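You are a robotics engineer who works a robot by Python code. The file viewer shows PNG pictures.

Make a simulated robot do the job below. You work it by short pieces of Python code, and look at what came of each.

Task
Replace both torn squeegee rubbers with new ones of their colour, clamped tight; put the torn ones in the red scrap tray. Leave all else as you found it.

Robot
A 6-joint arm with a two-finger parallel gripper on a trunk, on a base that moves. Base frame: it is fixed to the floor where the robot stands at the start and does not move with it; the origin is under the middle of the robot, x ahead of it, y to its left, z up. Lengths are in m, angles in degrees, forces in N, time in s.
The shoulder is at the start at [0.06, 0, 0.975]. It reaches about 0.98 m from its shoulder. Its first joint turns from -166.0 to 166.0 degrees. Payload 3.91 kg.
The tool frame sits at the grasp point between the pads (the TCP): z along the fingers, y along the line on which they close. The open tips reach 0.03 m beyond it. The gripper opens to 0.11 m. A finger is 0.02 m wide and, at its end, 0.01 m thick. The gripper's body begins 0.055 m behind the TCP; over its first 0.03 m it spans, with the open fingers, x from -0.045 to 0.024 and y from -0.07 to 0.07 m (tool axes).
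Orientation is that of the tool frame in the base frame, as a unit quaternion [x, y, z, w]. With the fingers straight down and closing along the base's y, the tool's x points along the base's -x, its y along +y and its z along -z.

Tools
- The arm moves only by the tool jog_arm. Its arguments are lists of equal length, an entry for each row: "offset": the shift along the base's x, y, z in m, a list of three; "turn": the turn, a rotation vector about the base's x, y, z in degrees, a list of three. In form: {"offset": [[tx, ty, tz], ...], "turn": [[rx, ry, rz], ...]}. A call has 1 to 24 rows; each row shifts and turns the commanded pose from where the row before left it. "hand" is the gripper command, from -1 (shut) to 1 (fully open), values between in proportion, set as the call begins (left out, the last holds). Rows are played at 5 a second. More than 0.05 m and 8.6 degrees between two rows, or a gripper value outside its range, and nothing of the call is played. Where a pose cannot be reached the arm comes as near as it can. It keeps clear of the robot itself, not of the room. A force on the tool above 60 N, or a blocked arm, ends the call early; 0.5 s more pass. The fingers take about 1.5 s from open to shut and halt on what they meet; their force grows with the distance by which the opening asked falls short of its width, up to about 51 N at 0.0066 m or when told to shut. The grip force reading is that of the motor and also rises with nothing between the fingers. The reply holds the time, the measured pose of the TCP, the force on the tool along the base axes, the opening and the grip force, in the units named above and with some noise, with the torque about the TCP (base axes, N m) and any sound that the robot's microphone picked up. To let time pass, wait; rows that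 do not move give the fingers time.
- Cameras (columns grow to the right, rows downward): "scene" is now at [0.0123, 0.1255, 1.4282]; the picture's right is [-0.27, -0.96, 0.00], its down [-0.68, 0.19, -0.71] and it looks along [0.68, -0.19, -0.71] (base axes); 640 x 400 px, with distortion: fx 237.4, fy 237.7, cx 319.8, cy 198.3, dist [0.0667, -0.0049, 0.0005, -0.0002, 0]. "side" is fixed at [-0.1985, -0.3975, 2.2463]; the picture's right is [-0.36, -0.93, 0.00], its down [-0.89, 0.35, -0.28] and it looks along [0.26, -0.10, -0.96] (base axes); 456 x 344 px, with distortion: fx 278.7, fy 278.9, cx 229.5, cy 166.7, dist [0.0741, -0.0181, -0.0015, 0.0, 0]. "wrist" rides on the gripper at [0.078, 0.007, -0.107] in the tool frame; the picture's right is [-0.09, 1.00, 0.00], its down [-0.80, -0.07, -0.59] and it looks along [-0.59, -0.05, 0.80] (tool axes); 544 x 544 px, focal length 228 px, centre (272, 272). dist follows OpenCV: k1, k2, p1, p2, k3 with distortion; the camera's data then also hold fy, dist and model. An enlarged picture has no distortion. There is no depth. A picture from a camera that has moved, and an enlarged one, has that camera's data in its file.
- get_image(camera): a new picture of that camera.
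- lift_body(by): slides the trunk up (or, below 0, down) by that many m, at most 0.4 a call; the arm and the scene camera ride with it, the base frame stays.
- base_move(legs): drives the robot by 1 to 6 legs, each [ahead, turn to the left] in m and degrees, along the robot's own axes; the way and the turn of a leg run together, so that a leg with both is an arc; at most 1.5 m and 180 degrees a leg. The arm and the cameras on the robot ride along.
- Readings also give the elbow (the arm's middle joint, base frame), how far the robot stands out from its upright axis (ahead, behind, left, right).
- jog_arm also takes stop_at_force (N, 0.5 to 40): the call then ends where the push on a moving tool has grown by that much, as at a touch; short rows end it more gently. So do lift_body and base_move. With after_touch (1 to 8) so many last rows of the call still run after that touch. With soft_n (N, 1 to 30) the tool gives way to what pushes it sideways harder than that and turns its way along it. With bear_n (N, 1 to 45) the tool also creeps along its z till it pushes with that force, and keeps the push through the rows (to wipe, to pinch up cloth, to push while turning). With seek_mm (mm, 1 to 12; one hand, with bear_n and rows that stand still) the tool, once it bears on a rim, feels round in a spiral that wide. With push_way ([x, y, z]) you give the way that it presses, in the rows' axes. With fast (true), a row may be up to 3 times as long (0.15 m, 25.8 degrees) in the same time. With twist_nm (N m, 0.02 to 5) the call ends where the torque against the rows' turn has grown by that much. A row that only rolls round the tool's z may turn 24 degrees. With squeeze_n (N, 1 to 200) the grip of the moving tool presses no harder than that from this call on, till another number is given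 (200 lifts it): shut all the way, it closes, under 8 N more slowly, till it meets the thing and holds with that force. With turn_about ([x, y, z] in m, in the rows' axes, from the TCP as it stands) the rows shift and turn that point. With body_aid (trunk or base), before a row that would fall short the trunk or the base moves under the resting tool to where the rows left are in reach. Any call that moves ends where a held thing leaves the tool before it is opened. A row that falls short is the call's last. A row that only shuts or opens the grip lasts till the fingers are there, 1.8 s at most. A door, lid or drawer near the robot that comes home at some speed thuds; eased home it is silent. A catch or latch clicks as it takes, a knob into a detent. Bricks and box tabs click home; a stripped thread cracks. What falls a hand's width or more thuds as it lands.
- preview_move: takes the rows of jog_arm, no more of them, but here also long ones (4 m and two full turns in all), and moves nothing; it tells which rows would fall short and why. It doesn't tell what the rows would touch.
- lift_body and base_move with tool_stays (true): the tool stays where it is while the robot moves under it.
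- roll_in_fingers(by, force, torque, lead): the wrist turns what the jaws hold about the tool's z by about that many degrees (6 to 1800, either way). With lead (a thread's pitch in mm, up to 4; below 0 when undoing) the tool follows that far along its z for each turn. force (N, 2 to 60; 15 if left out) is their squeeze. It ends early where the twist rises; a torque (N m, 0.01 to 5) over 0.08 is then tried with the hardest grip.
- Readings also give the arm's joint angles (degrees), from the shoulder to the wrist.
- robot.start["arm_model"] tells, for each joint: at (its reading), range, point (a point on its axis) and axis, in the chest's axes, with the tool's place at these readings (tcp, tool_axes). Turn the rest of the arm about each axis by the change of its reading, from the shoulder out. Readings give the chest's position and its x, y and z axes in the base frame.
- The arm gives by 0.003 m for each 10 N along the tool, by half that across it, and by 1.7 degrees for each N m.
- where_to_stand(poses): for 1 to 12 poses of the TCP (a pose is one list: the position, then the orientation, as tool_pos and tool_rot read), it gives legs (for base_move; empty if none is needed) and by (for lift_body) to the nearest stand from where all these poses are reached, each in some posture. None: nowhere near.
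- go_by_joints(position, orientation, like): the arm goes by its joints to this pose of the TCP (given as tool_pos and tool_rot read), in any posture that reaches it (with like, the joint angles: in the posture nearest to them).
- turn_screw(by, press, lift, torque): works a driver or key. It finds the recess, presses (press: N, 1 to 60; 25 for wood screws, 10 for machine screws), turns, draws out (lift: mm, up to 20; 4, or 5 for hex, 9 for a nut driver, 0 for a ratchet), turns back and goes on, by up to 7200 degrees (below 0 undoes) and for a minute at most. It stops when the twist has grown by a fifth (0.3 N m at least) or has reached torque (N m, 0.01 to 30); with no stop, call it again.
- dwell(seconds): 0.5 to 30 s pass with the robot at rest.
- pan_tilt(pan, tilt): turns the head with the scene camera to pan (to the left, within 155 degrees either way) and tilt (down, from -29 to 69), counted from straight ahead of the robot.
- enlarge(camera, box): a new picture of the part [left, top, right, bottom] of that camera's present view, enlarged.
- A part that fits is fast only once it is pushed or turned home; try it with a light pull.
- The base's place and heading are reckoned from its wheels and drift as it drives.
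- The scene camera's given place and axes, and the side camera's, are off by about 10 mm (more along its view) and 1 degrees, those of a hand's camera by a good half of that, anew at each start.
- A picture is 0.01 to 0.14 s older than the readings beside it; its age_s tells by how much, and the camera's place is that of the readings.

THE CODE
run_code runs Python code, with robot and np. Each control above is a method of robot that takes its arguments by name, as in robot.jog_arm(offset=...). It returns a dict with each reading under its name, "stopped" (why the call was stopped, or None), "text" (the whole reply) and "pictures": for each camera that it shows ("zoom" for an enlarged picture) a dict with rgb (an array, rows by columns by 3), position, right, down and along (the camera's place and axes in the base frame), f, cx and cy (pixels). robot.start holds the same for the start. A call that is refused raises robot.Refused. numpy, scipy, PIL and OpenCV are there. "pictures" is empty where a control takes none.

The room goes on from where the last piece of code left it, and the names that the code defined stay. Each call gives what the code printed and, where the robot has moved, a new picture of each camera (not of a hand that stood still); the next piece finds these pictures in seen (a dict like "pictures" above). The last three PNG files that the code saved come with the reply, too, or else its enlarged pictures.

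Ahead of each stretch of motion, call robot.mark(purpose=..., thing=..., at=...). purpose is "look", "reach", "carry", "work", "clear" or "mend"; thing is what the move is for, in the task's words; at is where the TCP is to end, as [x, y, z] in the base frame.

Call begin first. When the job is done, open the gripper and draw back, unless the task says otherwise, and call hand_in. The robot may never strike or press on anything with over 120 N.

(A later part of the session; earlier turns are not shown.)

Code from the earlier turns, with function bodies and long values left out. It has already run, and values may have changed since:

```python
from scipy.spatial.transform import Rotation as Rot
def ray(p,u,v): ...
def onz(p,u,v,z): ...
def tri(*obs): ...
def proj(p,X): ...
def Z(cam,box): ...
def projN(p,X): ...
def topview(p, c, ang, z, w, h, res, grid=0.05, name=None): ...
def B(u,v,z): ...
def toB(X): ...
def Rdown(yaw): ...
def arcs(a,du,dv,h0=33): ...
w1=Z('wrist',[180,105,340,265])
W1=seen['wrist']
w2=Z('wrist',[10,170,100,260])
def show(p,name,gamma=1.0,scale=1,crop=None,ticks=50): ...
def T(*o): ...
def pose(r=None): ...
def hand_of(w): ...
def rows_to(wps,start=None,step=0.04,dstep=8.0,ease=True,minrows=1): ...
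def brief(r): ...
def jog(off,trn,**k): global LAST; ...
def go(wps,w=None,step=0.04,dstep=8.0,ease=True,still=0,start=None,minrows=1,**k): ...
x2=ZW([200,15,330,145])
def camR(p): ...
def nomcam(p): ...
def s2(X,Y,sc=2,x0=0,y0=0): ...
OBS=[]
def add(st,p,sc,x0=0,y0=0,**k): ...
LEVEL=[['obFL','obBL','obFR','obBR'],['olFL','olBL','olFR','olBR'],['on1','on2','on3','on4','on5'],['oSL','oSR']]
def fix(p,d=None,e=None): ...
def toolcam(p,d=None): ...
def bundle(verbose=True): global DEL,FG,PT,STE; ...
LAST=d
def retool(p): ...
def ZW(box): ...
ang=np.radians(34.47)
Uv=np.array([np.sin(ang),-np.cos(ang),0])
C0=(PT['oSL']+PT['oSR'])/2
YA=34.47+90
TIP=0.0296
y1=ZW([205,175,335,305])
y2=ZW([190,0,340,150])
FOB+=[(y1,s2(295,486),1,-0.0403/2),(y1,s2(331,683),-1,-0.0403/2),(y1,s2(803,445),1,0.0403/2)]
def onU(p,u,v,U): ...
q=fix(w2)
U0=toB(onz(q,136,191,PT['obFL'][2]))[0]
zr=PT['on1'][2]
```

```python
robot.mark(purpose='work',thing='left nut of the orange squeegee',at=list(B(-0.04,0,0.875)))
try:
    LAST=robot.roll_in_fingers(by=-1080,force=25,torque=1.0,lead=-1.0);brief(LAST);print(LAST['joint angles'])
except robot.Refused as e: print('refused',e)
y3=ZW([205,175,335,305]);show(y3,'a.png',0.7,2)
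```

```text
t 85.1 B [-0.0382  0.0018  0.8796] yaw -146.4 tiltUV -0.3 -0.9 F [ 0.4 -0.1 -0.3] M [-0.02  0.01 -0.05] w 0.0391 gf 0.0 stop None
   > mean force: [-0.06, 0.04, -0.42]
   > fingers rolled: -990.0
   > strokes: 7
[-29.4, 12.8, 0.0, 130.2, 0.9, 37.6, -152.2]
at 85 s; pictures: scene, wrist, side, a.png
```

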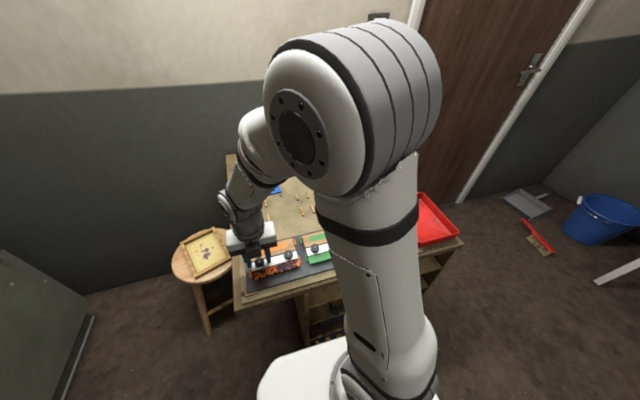

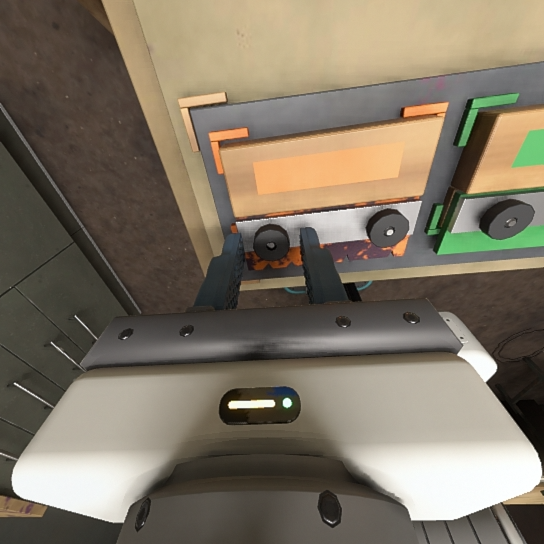

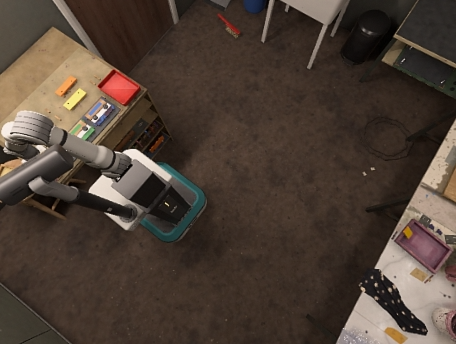

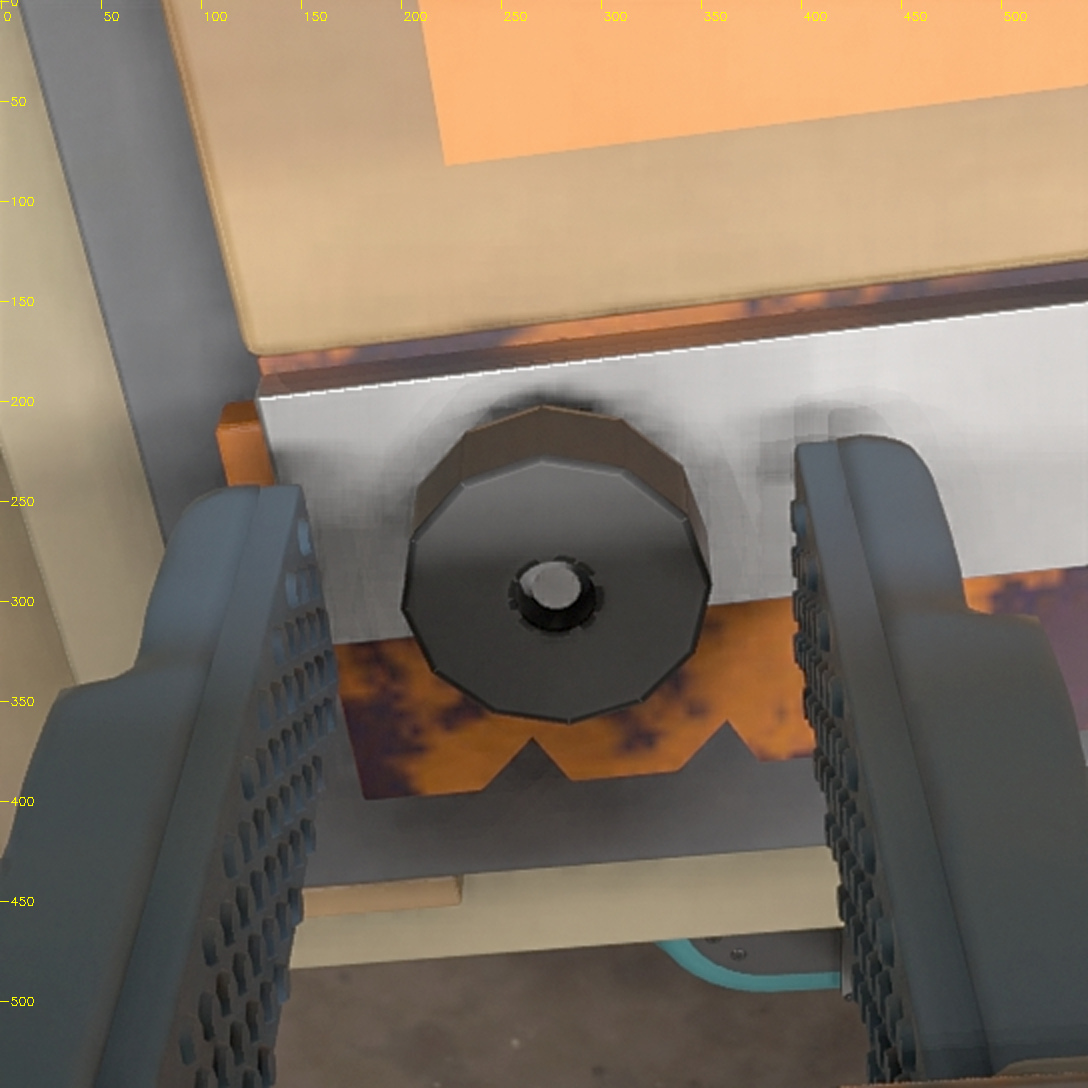

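```python
y4=ZW([320,130,450,260]);show(y4,'a.png',0.7,2)
for z in (0.854,0.855,0.856,0.857):
    P=np.array([toB(onz(fix(y3),*s2(*uv),z)) for uv in [(543,457),(712,585),(570,724),(401,609)]])
    print(z,P.mean(0),np.linalg.norm(P[0]-P[2]),np.linalg.norm(P[1]-P[3]))
print(toB(onz(fix(y3),*s2(556,584),0.8533)),toB(onz(fix(y3),*s2(259,398),0.8378)),toB(onz(fix(y3),*s2(445,165),0.8383)))
```

```text
0.854 [-0.0384  0.0008  0.854 ] 0.025777792281785783 0.02597129076968318
0.855 [-0.0384  0.0014  0.855 ] 0.02558948063268297 0.025781565577521315
0.856 [-0.0383  0.002   0.856 ] 0.02540116898358014 0.02559184038535956
0.857 [-0.0382  0.0026  0.857 ] 0.025212857334477267 0.025402115193197742
[-0.0384  0.0017  0.8533] [-0.0631  0.0137  0.8378] [-0.0441  0.0322  0.8383]
at 85 s; pictures: a.png
```

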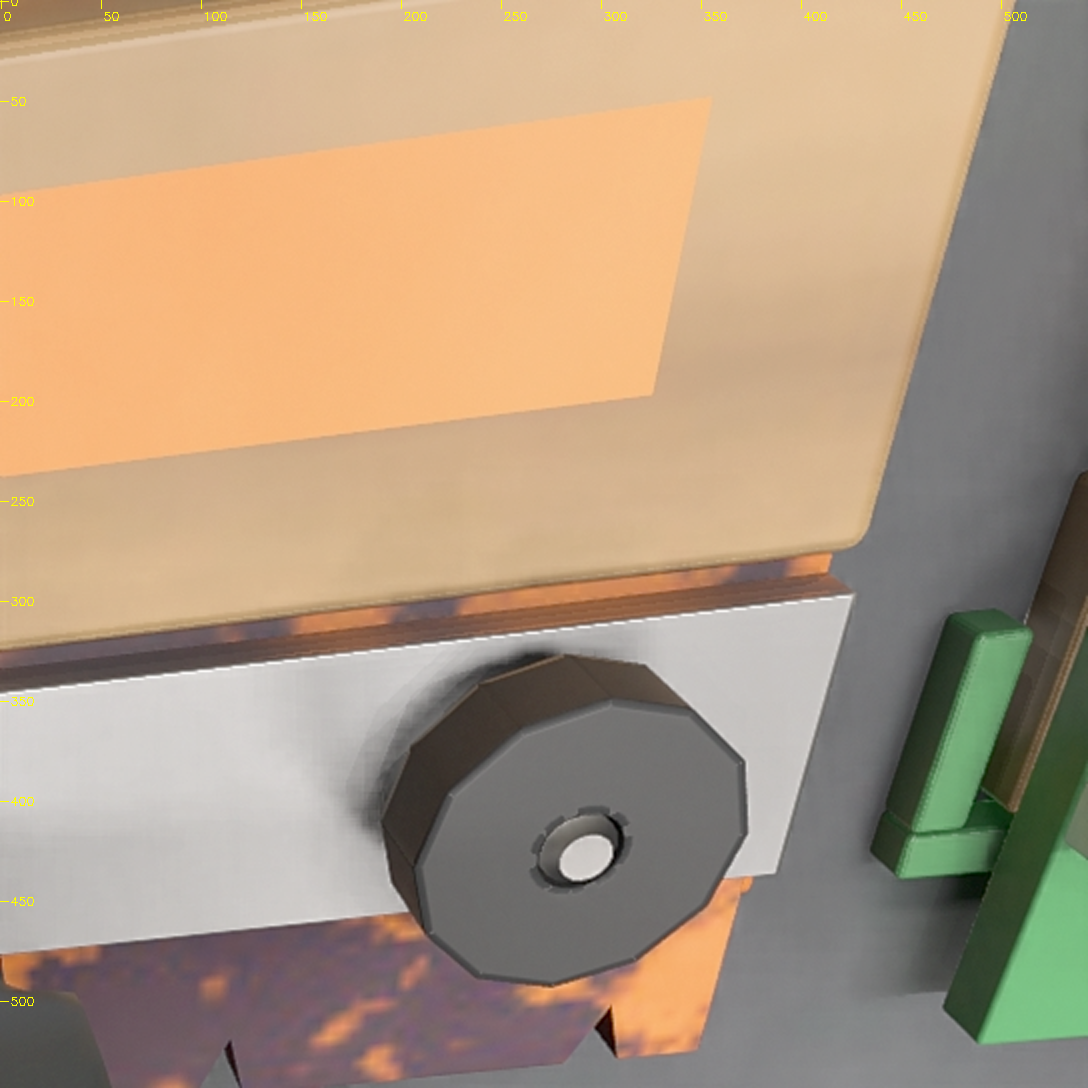

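```python
import time
def yaw_of(r=None):
    x=pose(r)[1].apply([-1,0,0]);return np.degrees(np.arctan2(x[1],x[0]))
def j7(): return LAST['joint angles'][6]
def rollrows(deg,maxstep=24.0):
    # deg>0: counter-clockwise seen from above (undo)
    n=int(np.ceil(abs(deg)/maxstep));z=-pose()[1].apply([0,0,1])
    return [[0,0,0]]*n,[(z*deg/n).tolist()]*n
def fixrow(P):
    p,R=pose();return [(np.array(P)-p).tolist()],[np.degrees((Rdown(yaw_of())*R.inv()).as_rotvec()).tolist()]
def vroll(deg,maxstep=23.9):
    n=int(np.ceil(abs(deg)/maxstep));return [[0,0,0]]*n,[[0,0,deg/n]]*n
robot.mark(purpose='work',thing='left nut of the orange squeegee',at=list(B(-0.039,0.001,0.876)))
o1,t1=fixrow(B(-0.039,0.001,0.8455+TIP));o2,t2=vroll(-(158-j7()))
try:
    t0=time.time();jog(o1+o2,t1+t2,hand=hand_of(0.037));print(LAST['joint angles'],time.time()-t0)
except robot.Refused as e: print('refused',e)
```

```text
t 88.3 B [-0.0383 -0.0008  0.8736] yaw -96.5 tiltUV 0.0 -0.1 F [-0.3  0.1 -0.5] M [ 0.02 -0.    0.01] w 0.0369 gf 0.0 stop None
   > joints allow a turn about the tool's z of: [10.0, -330.0]
[-29.7, 13.1, 0.0, 130.8, 0.1, 36.2, 159.0] 2.0491225719451904
at 88 s; pictures: scene, wrist, side
```

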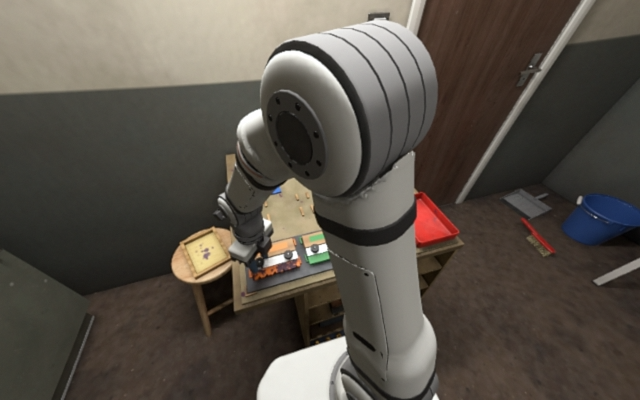

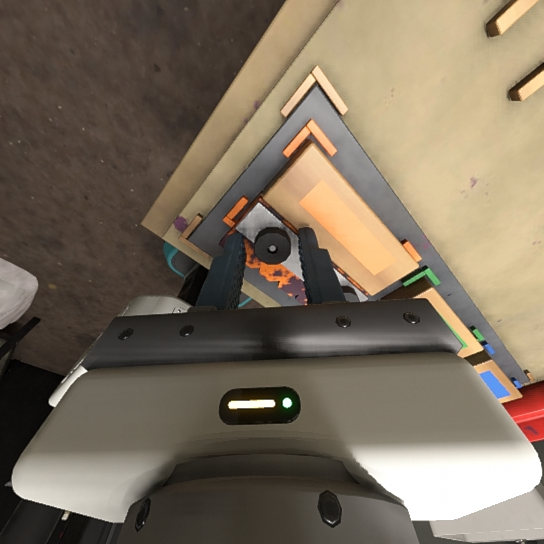

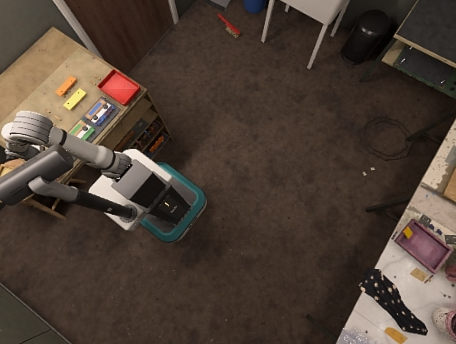

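```python
CMD=list(pose());NFREE=1
def reset_cmd():
    global CMD,NFREE
    CMD=list(pose());NFREE=0
def jog(off,trn,free=True,quiet=False,**k):
    global LAST,CMD,NFREE
    for i in range(0,len(off),24):
        LAST=robot.jog_arm(offset=off[i:i+24],turn=trn[i:i+24],**k)
        for o,t in zip(off[i:i+24],trn[i:i+24]):
            CMD=[CMD[0]+np.array(o),Rot.from_rotvec(np.radians(t))*CMD[1]]
        if LAST['stopped']: break
    p,R=pose()
    if LAST['stopped'] or k.get('bear_n') or k.get('soft_n'): reset_cmd()
    elif free and np.linalg.norm(LAST['contact_force'])<2.5:
        NFREE+=1;g=max(1/NFREE,0.35)
        CMD=[CMD[0]+g*(p-CMD[0]),Rot.from_rotvec(g*(R*CMD[1].inv()).as_rotvec())*CMD[1]]
    if not quiet: brief(LAST)
    return LAST
def go(wps,w=None,step=0.04,dstep=8.0,ease=True,still=0,minrows=1,**k):
    off,trn=rows_to(wps,tuple(CMD),step,dstep,ease,minrows)
    off+= [[0,0,0]]*still; trn+=[[0,0,0]]*still
    if w is not None: k['hand']=hand_of(w)
    return jog(off,trn,**k)
def cyaw():
    x=CMD[1].apply([-1,0,0]);return np.degrees(np.arctan2(x[1],x[0]))
def fixrow(P):
    return [(np.array(P)-CMD[0]).tolist()],[np.degrees((Rdown(cyaw())*CMD[1].inv()).as_rotvec()).tolist()]
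Z0=[[0,0,0]]
o1,t1=fixrow(B(-0.039,0.0005,0.8445+TIP))
jog(o1+Z0*3,t1+Z0*3,hand=-1,squeeze_n=15,free=False)
o2,t2=vroll(320);o2=[[0,0,0.0011/len(o2)]]*len(o2)
try: jog(o2,t2,free=False,twist_nm=0.3)
except robot.Refused as e: print('refused',e)
y5=ZW([205,175,335,305]);show(y5,'a.png',0.7,2)
```

```text
t 89.7 B [-0.0401  0.0008  0.875 ] yaw -96.5 tiltUV 0.1 0.2 F [-0.2  0.1 -0.4] M [0.03 0.04 0.02] w 0.0254 gf 12.8 stop None
   > mean force: [-0.17, 0.06, -0.08]
   > joints allow a turn about the tool's z of: [10.0, -330.0]
t 92.9 B [-0.0402  0.0019  0.876 ] yaw -136.5 tiltUV -0.2 0.1 F [ 0.8  0.2 -0.4] M [ 0.01 -0.03  0.01] w 0.0254 gf 12.1 stop None
   > joints allow a turn about the tool's z of: [330.0, -10.0]
at 93 s; pictures: scene, wrist, side, a.png
```

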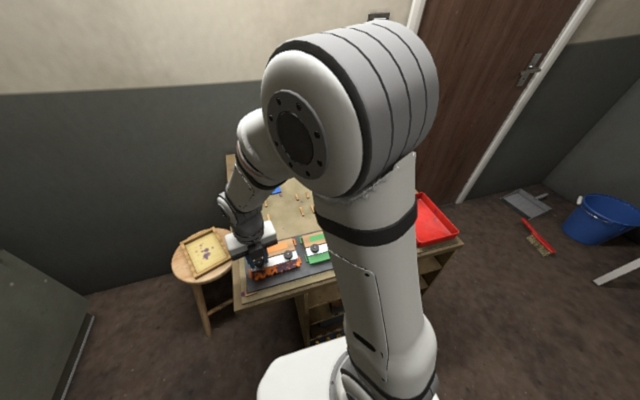

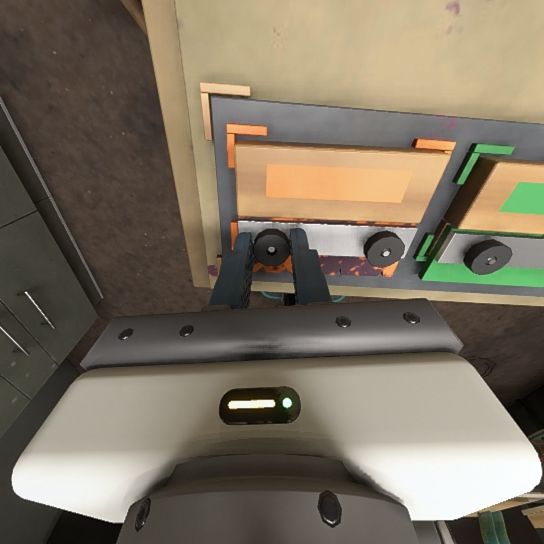

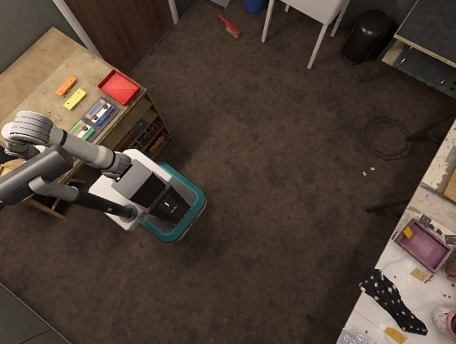

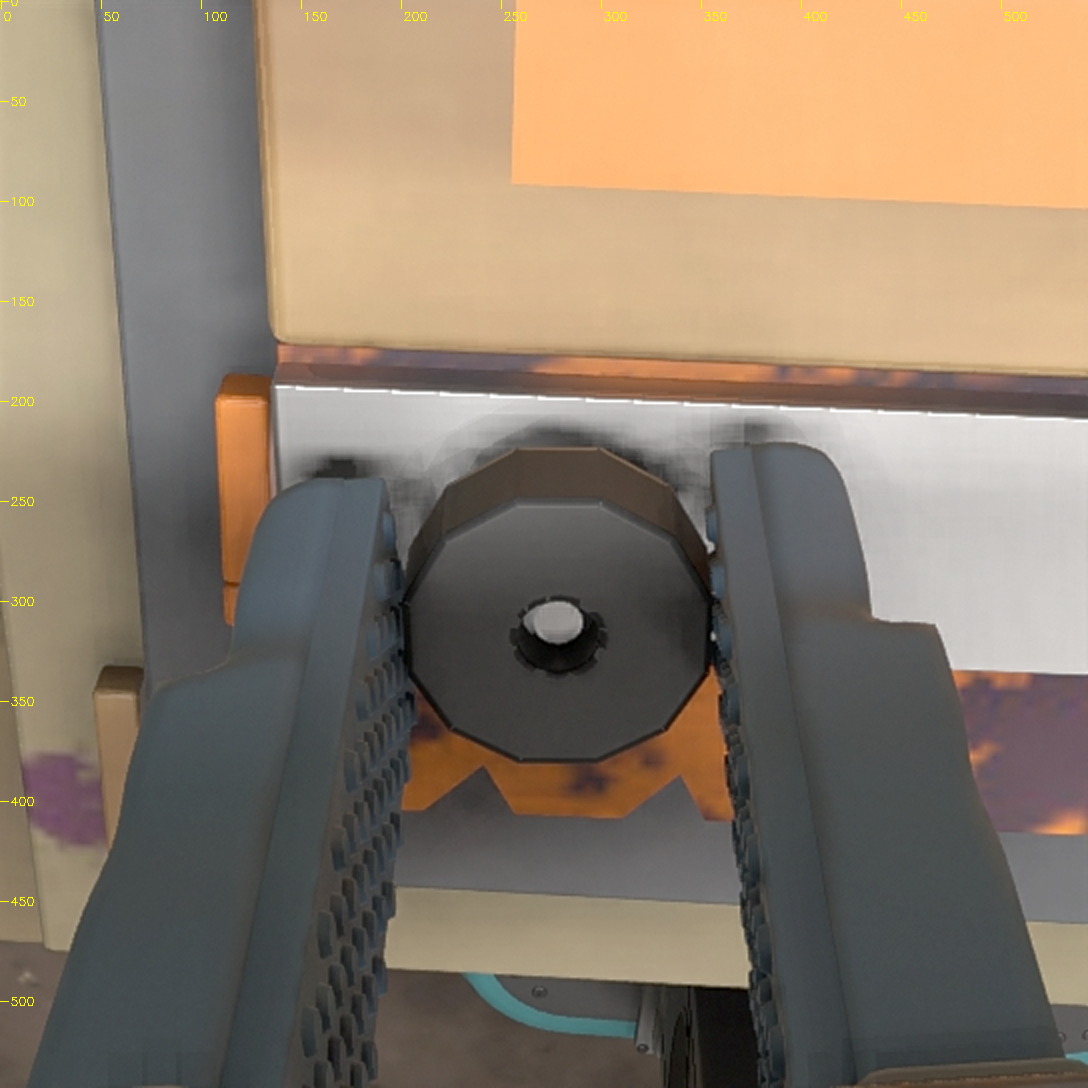

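```python
def zat(p,u,v,xy):
    o,d=ray(p,u,v);t=((np.array(xy[:2])-o[:2])@d[:2])/(d[:2]@d[:2]);return (o+t*d)[2]
S=onz(fix(y5),*s2(556,622),0.8533);print(toB(S),zat(fix(y5),*s2(558,631),S))
S=onz(fix(y3),*s2(556,584),0.8533);print(toB(S),zat(fix(y3),*s2(556.5,594),S))
S=onz(fix(y1),*s2(549,631),0.8533);print(toB(S),zat(fix(y1),*s2(551,622),S))
PITCH=0.00125
def undo_stroke(uv,ztip,deg=320,sq=15):
    # open, wind back, shut, turn
    o1,t1=fixrow(B(uv[0],uv[1],ztip+TIP));o2,t2=vroll(-(160-j7()))
    jog(Z0*2+o1+o2,Z0*2+t1+t2,hand=hand_of(0.035),quiet=True)
    o1,t1=fixrow(B(uv[0],uv[1],ztip+TIP))
    jog(Z0,Z0,hand=-1,squeeze_n=sq,free=False,quiet=True)
    o2,t2=vroll(deg);o2=[[0,0,PITCH*deg/360/len(o2)]]*len(o2)
    return jog(o2,t2,free=False,twist_nm=0.3)
zt=0.8462
for i in range(4):
    r=undo_stroke((-0.0395,0.0005),zt);zt+=PITCH*320/360
    if r['stopped'] or np.linalg.norm(r['contact_force'])>6: break
y6=ZW([205,175,335,305]);show(y6,'a.png',0.7,2)
```

```text
[-0.0402  0.0007  0.8533] 0.8547169433939896
[-0.0384  0.0017  0.8533] 0.8549032348886066
[-0.0394 -0.      0.8533] 0.851907514081348
t 101.6 B [-0.0406  0.0018  0.8768] yaw -137.7 tiltUV 0.2 0.3 F [-0.5  0.2  0.2] M [ 0.03  0.01 -0.01] w 0.0253 gf 11.0 stop None
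   > joints allow a turn about the tool's z of: [330.0, -10.0]
t 110.4 B [-0.0404  0.0016  0.8788] yaw -136.8 tiltUV 0.2 0.2 F [-0.6  0.3 -0.5] M [-0.   -0.02  0.  ] w 0.0247 gf 13.9 stop None
   > joints allow a turn about the tool's z of: [330.0, -10.0]
t 118.8 B [-0.039   0.0006  0.8808] yaw -136.9 tiltUV 0.0 0.0 F [1.  0.4 0.3] M [ 0.01 -0.02  0.  ] w 0.0243 gf 14.1 stop None
   > joints allow a turn about the tool's z of: [330.0, -10.0]
t 127.8 B [-0.0409  0.0005  0.8819] yaw -137.3 tiltUV 0.3 -0.1 F [-0.2 -0.1  0. ] M [0.01 0.   0.  ] w 0.0236 gf 13.6 stop None
   > joints allow a turn about the tool's z of: [330.0, -10.0]
at 128 s; pictures: scene, wrist, side, a.png
```

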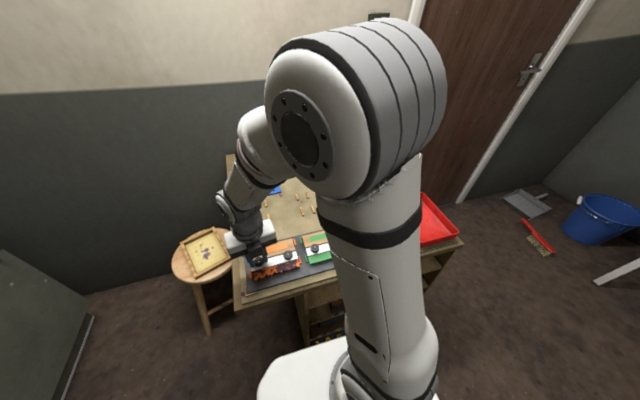

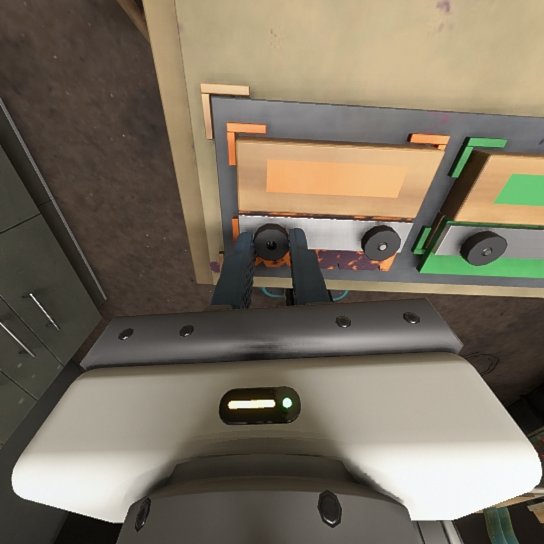

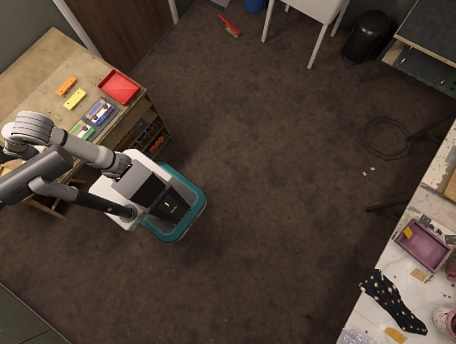

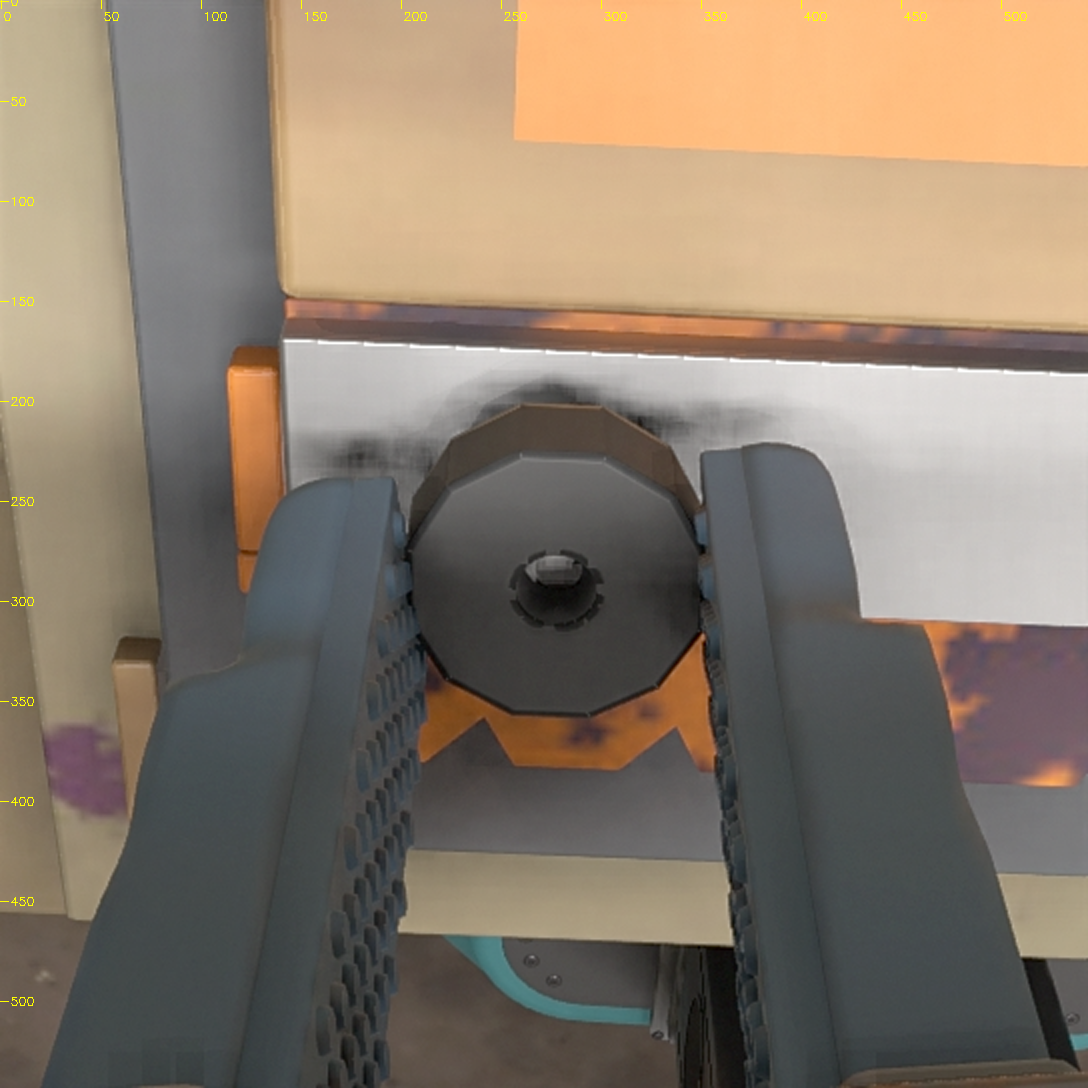

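```python
S=onz(fix(y6),*s2(555,563),0.8533);print(toB(S),zat(fix(y6),*s2(555,586),S))
print('label',toB(onz(fix(y6),*s2(514,139),0.8383)),toB(onz(fix(y5),*s2(512,183),0.8383)),toB(onz(fix(y3),*s2(445,165),0.8383)))
jog([[0,0,0.002]]*2+Z0*2,Z0*4,free=False,stop_at_force=4)
y7=ZW([205,175,335,305]);show(y7,'a.png',0.7,2)
```

```text
[-0.041   0.0014  0.8533] 0.8571347662835617
label [-0.0458  0.0317  0.8383] [-0.0458  0.0315  0.8383] [-0.0441  0.0322  0.8383]
t 128.8 B [-0.0405  0.0003  0.886 ] yaw -137.5 tiltUV 0.2 -0.1 F [-0.6 -0.4 -1.4] M [ 0.    0.   -0.01] w 0.0236 gf 13.8 stop None
   > mean force: [0.15, -0.41, 0.27]
   > joints allow a turn about the tool's z of: [330.0, -10.0]
at 129 s; pictures: scene, wrist, side, a.png
```

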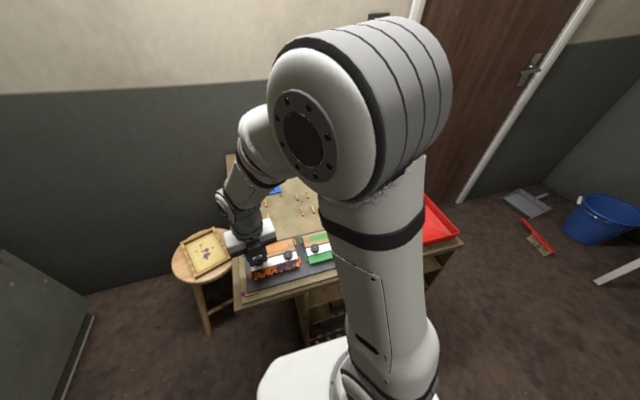

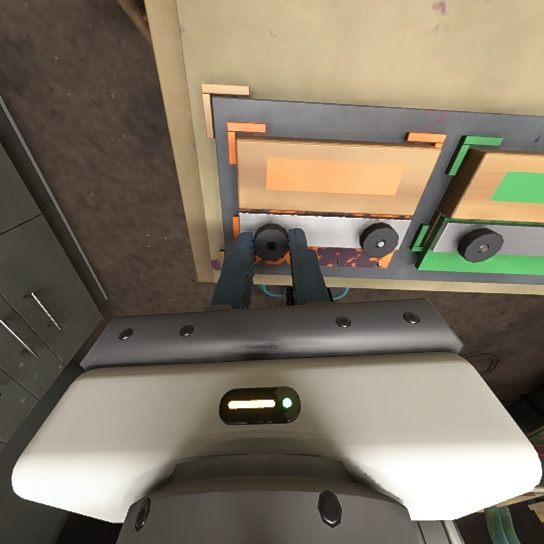

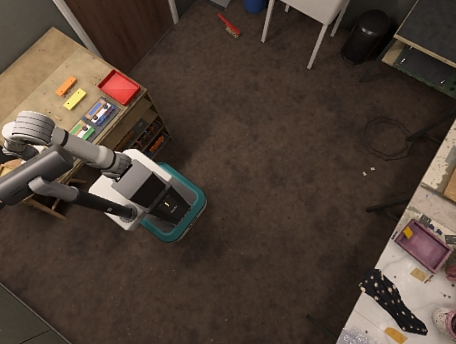

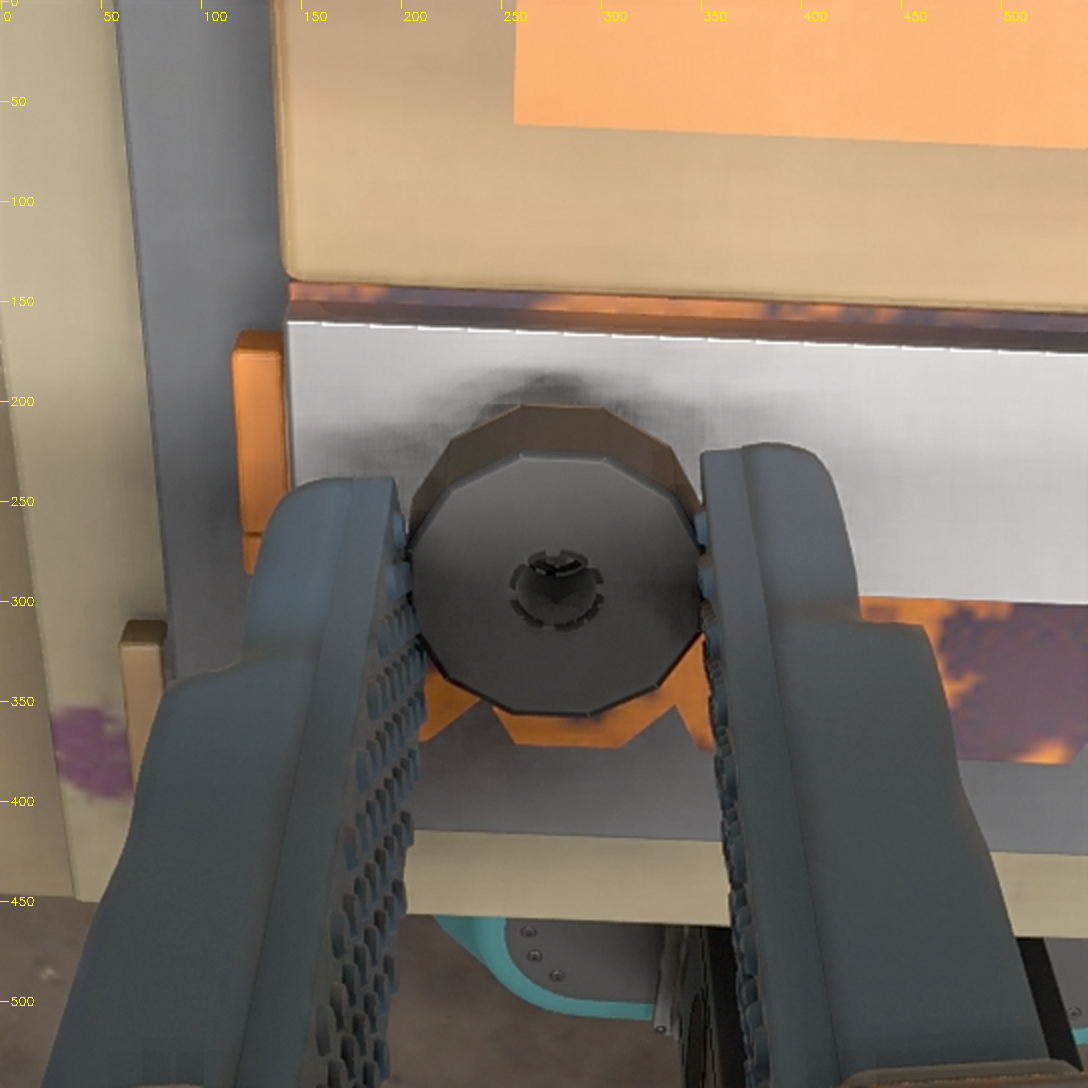

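```python
W1['tp']=w1['tp'];W1['tq']=w1['tq'];retool(W1)
y8=ZW([180,10,310,140]);show(y8,'a.png',0.8,2)
show(W1,'b.png',0.8,6,(190,190,360,330),10)
```

```text
at 129 s; pictures: a.png, b.png
```

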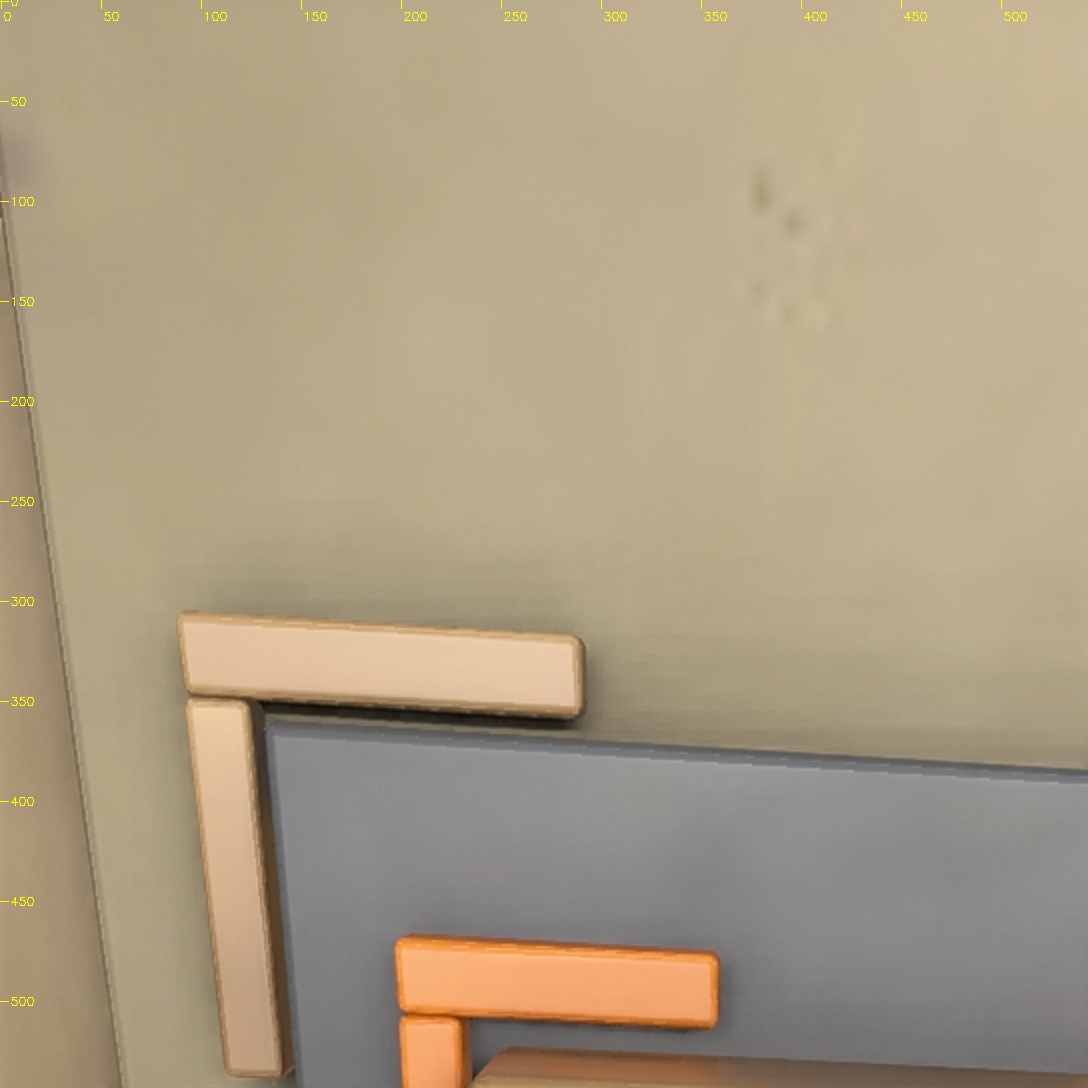

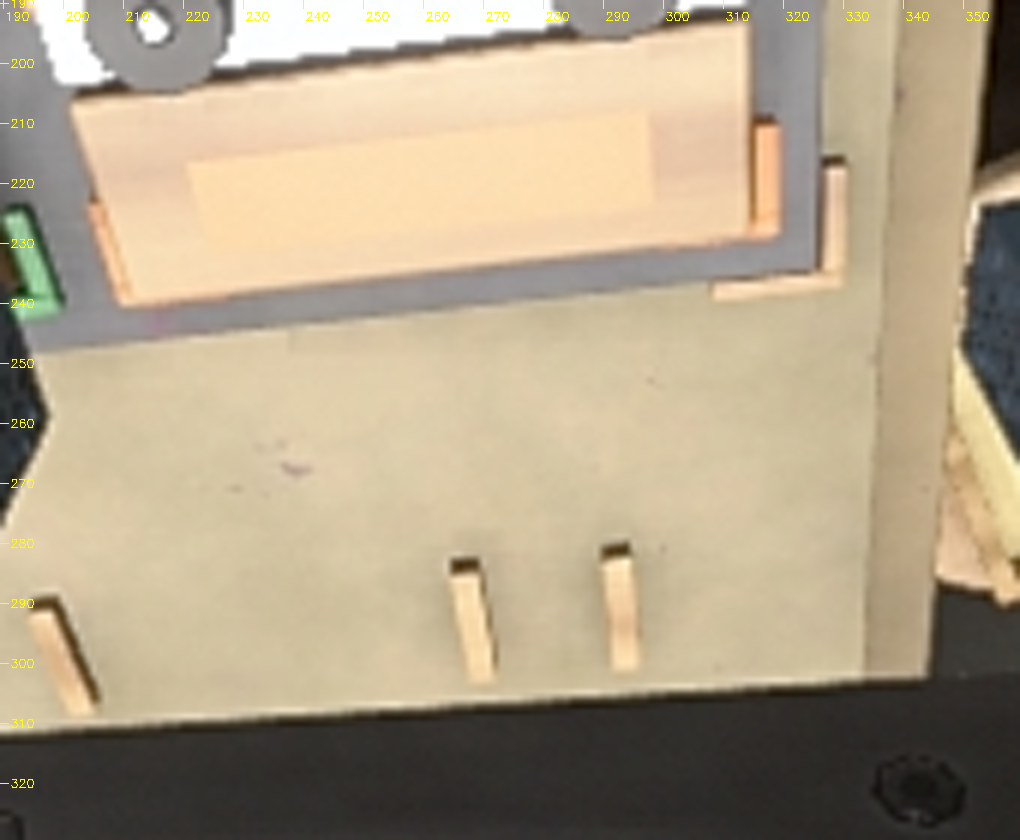

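```python
add(0,w1,2,cp1=(1024,903),cp2=(875,918),sp1=(808,1014),lo1=(949,844))
add(3,y8,2,cp1=(179,613),cp2=(584,638),sp1=(794,221),lo1=(398,938))
LEVEL.append(['cp1','cp2'])
bundle()
for uv in [(466,575),(482,682),(617,560),(626,669)]:
    print(toB(onz(fix(W1),*s2(*uv,6,190,190),0.8215)))
```

```text
del [ 0.7104  1.7021 -4.6678] [-0.2932 -0.23    0.0864] sd [0.5231 0.6601 0.793 ] [0.1839 0.1704 0.0836] fg [0.0095 0.0296 0.0006] cost 37.23594714236911 80
cp1 [-0.088   0.0871  0.8144] [0.4 0.6 1.4]
cp2 [-0.0581  0.0871  0.8143] [0.5 0.5 1.5]
lo1 [-0.0719  0.0682  0.8227] [0.4 0.4 1.3]
oSL [-0.0396  0.0001  0.8533] [0.3 0.3 1. ]
oSR [0.0399 0.0001 0.8534] [0.3 0.3 1.1]
obBL [-0.0639  0.0129  0.8379] [0.3 0.4 1.1]
obBR [0.0644 0.0129 0.8381] [0.4 0.4 1.1]
obFL [-0.0638 -0.0125  0.838 ] [0.3 0.4 1.1]
obFR [ 0.0645 -0.0125  0.8379] [0.4 0.4 1.1]
olBL [-0.0445  0.0507  0.8386] [0.3 0.5 1.2]
olBR [0.0448 0.0506 0.8386] [0.5 0.4 1.2]
olFL [-0.0446  0.031   0.8386] [0.3 0.4 1.2]
olFR [0.0448 0.031  0.8386] [0.4 0.3 1.2]
on1 [ 0.0553 -0.0284  0.833 ] [0.3 0.4 1.1]
on2 [ 0.0192 -0.0279  0.8332] [0.3 0.3 1.1]
on3 [-0.0046 -0.0281  0.8332] [0.3 0.3 1.1]
on4 [-0.0264 -0.0292  0.8331] [0.3 0.3 1.1]
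on5 [-0.0458 -0.0289  0.8331] [0.3 0.3 1.1]
sp1 [-0.0437  0.1103  0.8111] [0.6 0.5 1.8]
[0.0077 0.1551 0.8215]
[0.0085 0.1935 0.8215]
[-0.031   0.1547  0.8215]
[-0.0308  0.1932  0.8215]
at 129 s; pictures: none, as the robot has not moved
```

```python
robot.mark(purpose='carry',thing='left nut of the orange squeegee',at=list(B(-0.04,0.115,0.849)))
y0=cyaw();print(y0)
R1=Rdown(y0-45)
go([(B(-0.0405,0.0005,0.903),None),(B(-0.04,0.10,0.903),Rdown(y0-40)),(B(-0.04,0.115,0.88),R1),(B(-0.04,0.115,0.857),R1)],step=0.03)
go([(B(-0.04,0.115,0.845),R1)],step=0.002,ease=False,stop_at_force=2.5,free=False)
y9=ZW([205,175,335,305]);show(y9,'a.png',0.7,1.5)
```

```text
-137.51263349604156
t 131.1 B [-0.0412  0.1143  0.8585] yaw 177.9 tiltUV 0.3 0.1 F [-0.5  0.7 -0.3] M [0.01 0.01 0.01] w 0.0236 gf 13.7 stop None
   > joints allow a turn about the tool's z of: [290.0, -50.0]
t 133.0 B [-0.0414  0.1153  0.8488] yaw 177.9 tiltUV 0.3 0.1 F [ 0.5 -1.1  1.2] M [-0.03 -0.01  0.  ] w 0.0236 gf 13.6 stop stopped in row 7: the force on the tool changed by as much as was asked; the commanded pose now lies on the row's line, as far along as the tool got
   > joints allow a turn about the tool's z of: [290.0, -50.0]
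   > stopped in row 7: the force on the tool changed by as much as was asked; the commanded pose now lies on the row's line, as far along as the tool got
at 133 s; pictures: scene, wrist, side, a.png
```

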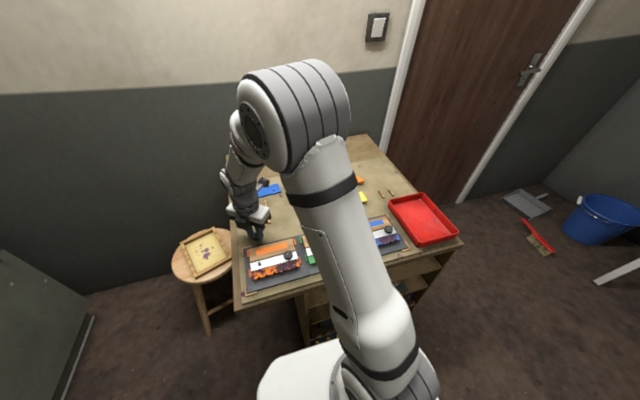

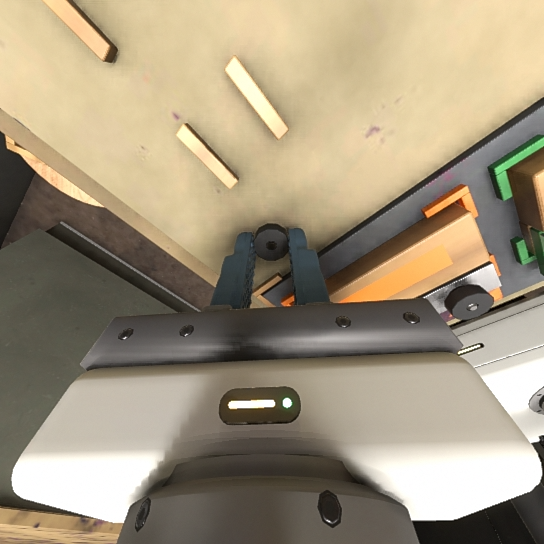

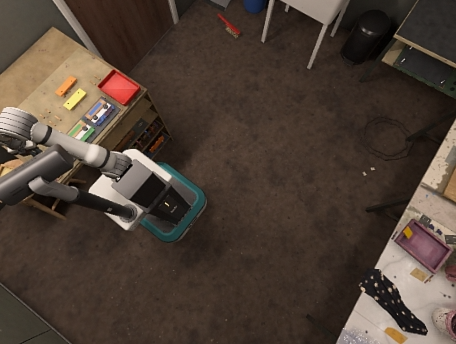

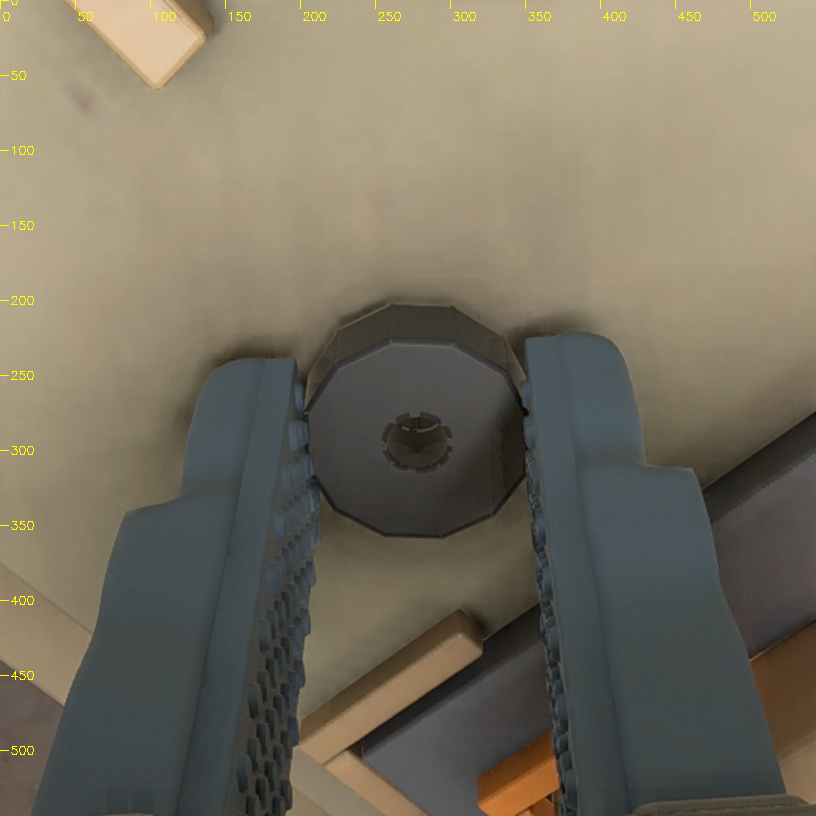

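```python
NUTPOS={'oL':toB(LAST['tool_pos'])}
def gor(wps,dyaw,w=None,step=0.03,skip=0,endskip=0,still=0,pre=0,**k):
    # path through points with a roll about the vertical spread over the rows
    nr=int(np.ceil(abs(dyaw)/23))
    off,_=rows_to([(p,None) for p in wps],tuple(CMD),step,8,True,nr+skip+endskip)
    n=len(off);m=n-skip-endskip
    trn=Z0*skip+[[0,0,dyaw/m]]*m+Z0*endskip
    if w is not None: k['hand']=hand_of(w)
    return jog(Z0*pre+off+Z0*still,Z0*pre+trn+Z0*still,**k)
robot.mark(purpose='clear',thing='left nut of the orange squeegee',at=list(B(-0.04,0.115,0.87)))
jog(Z0,Z0,hand=hand_of(0.04),free=False)
y10=ZW([205,175,335,305])
robot.mark(purpose='reach',thing='right nut of the orange squeegee',at=list(B(0.04,0,0.871)))
print(j7())
try:
    gor([B(-0.041,0.115,0.895),B(-0.03,0.1,0.905),B(0.03,0.015,0.905),B(0.0395,0.0003,0.895)],-(150-j7()),skip=2,still=1)
except robot.Refused as e: print('refused',e)
print(j7())
show(y10,'a.png',0.7,1.5)
y11=ZW([205,145,335,275]);show(y11,'b.png',0.7,2)
```

```text
t 133.8 B [-0.0415  0.1155  0.8485] yaw 177.5 tiltUV 0.2 0.1 F [-0.4 -0.6  0.7] M [ 0.   -0.01  0.02] w 0.0406 gf 0.0 stop None
   > mean force: [-0.28, 0.0, 0.03]
   > joints allow a turn about the tool's z of: [290.0, -50.0]
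-120.7
refused row 3 steps farther than a row can; nothing moved
-120.7
at 134 s; pictures: scene, wrist, side, a.png, b.png
```

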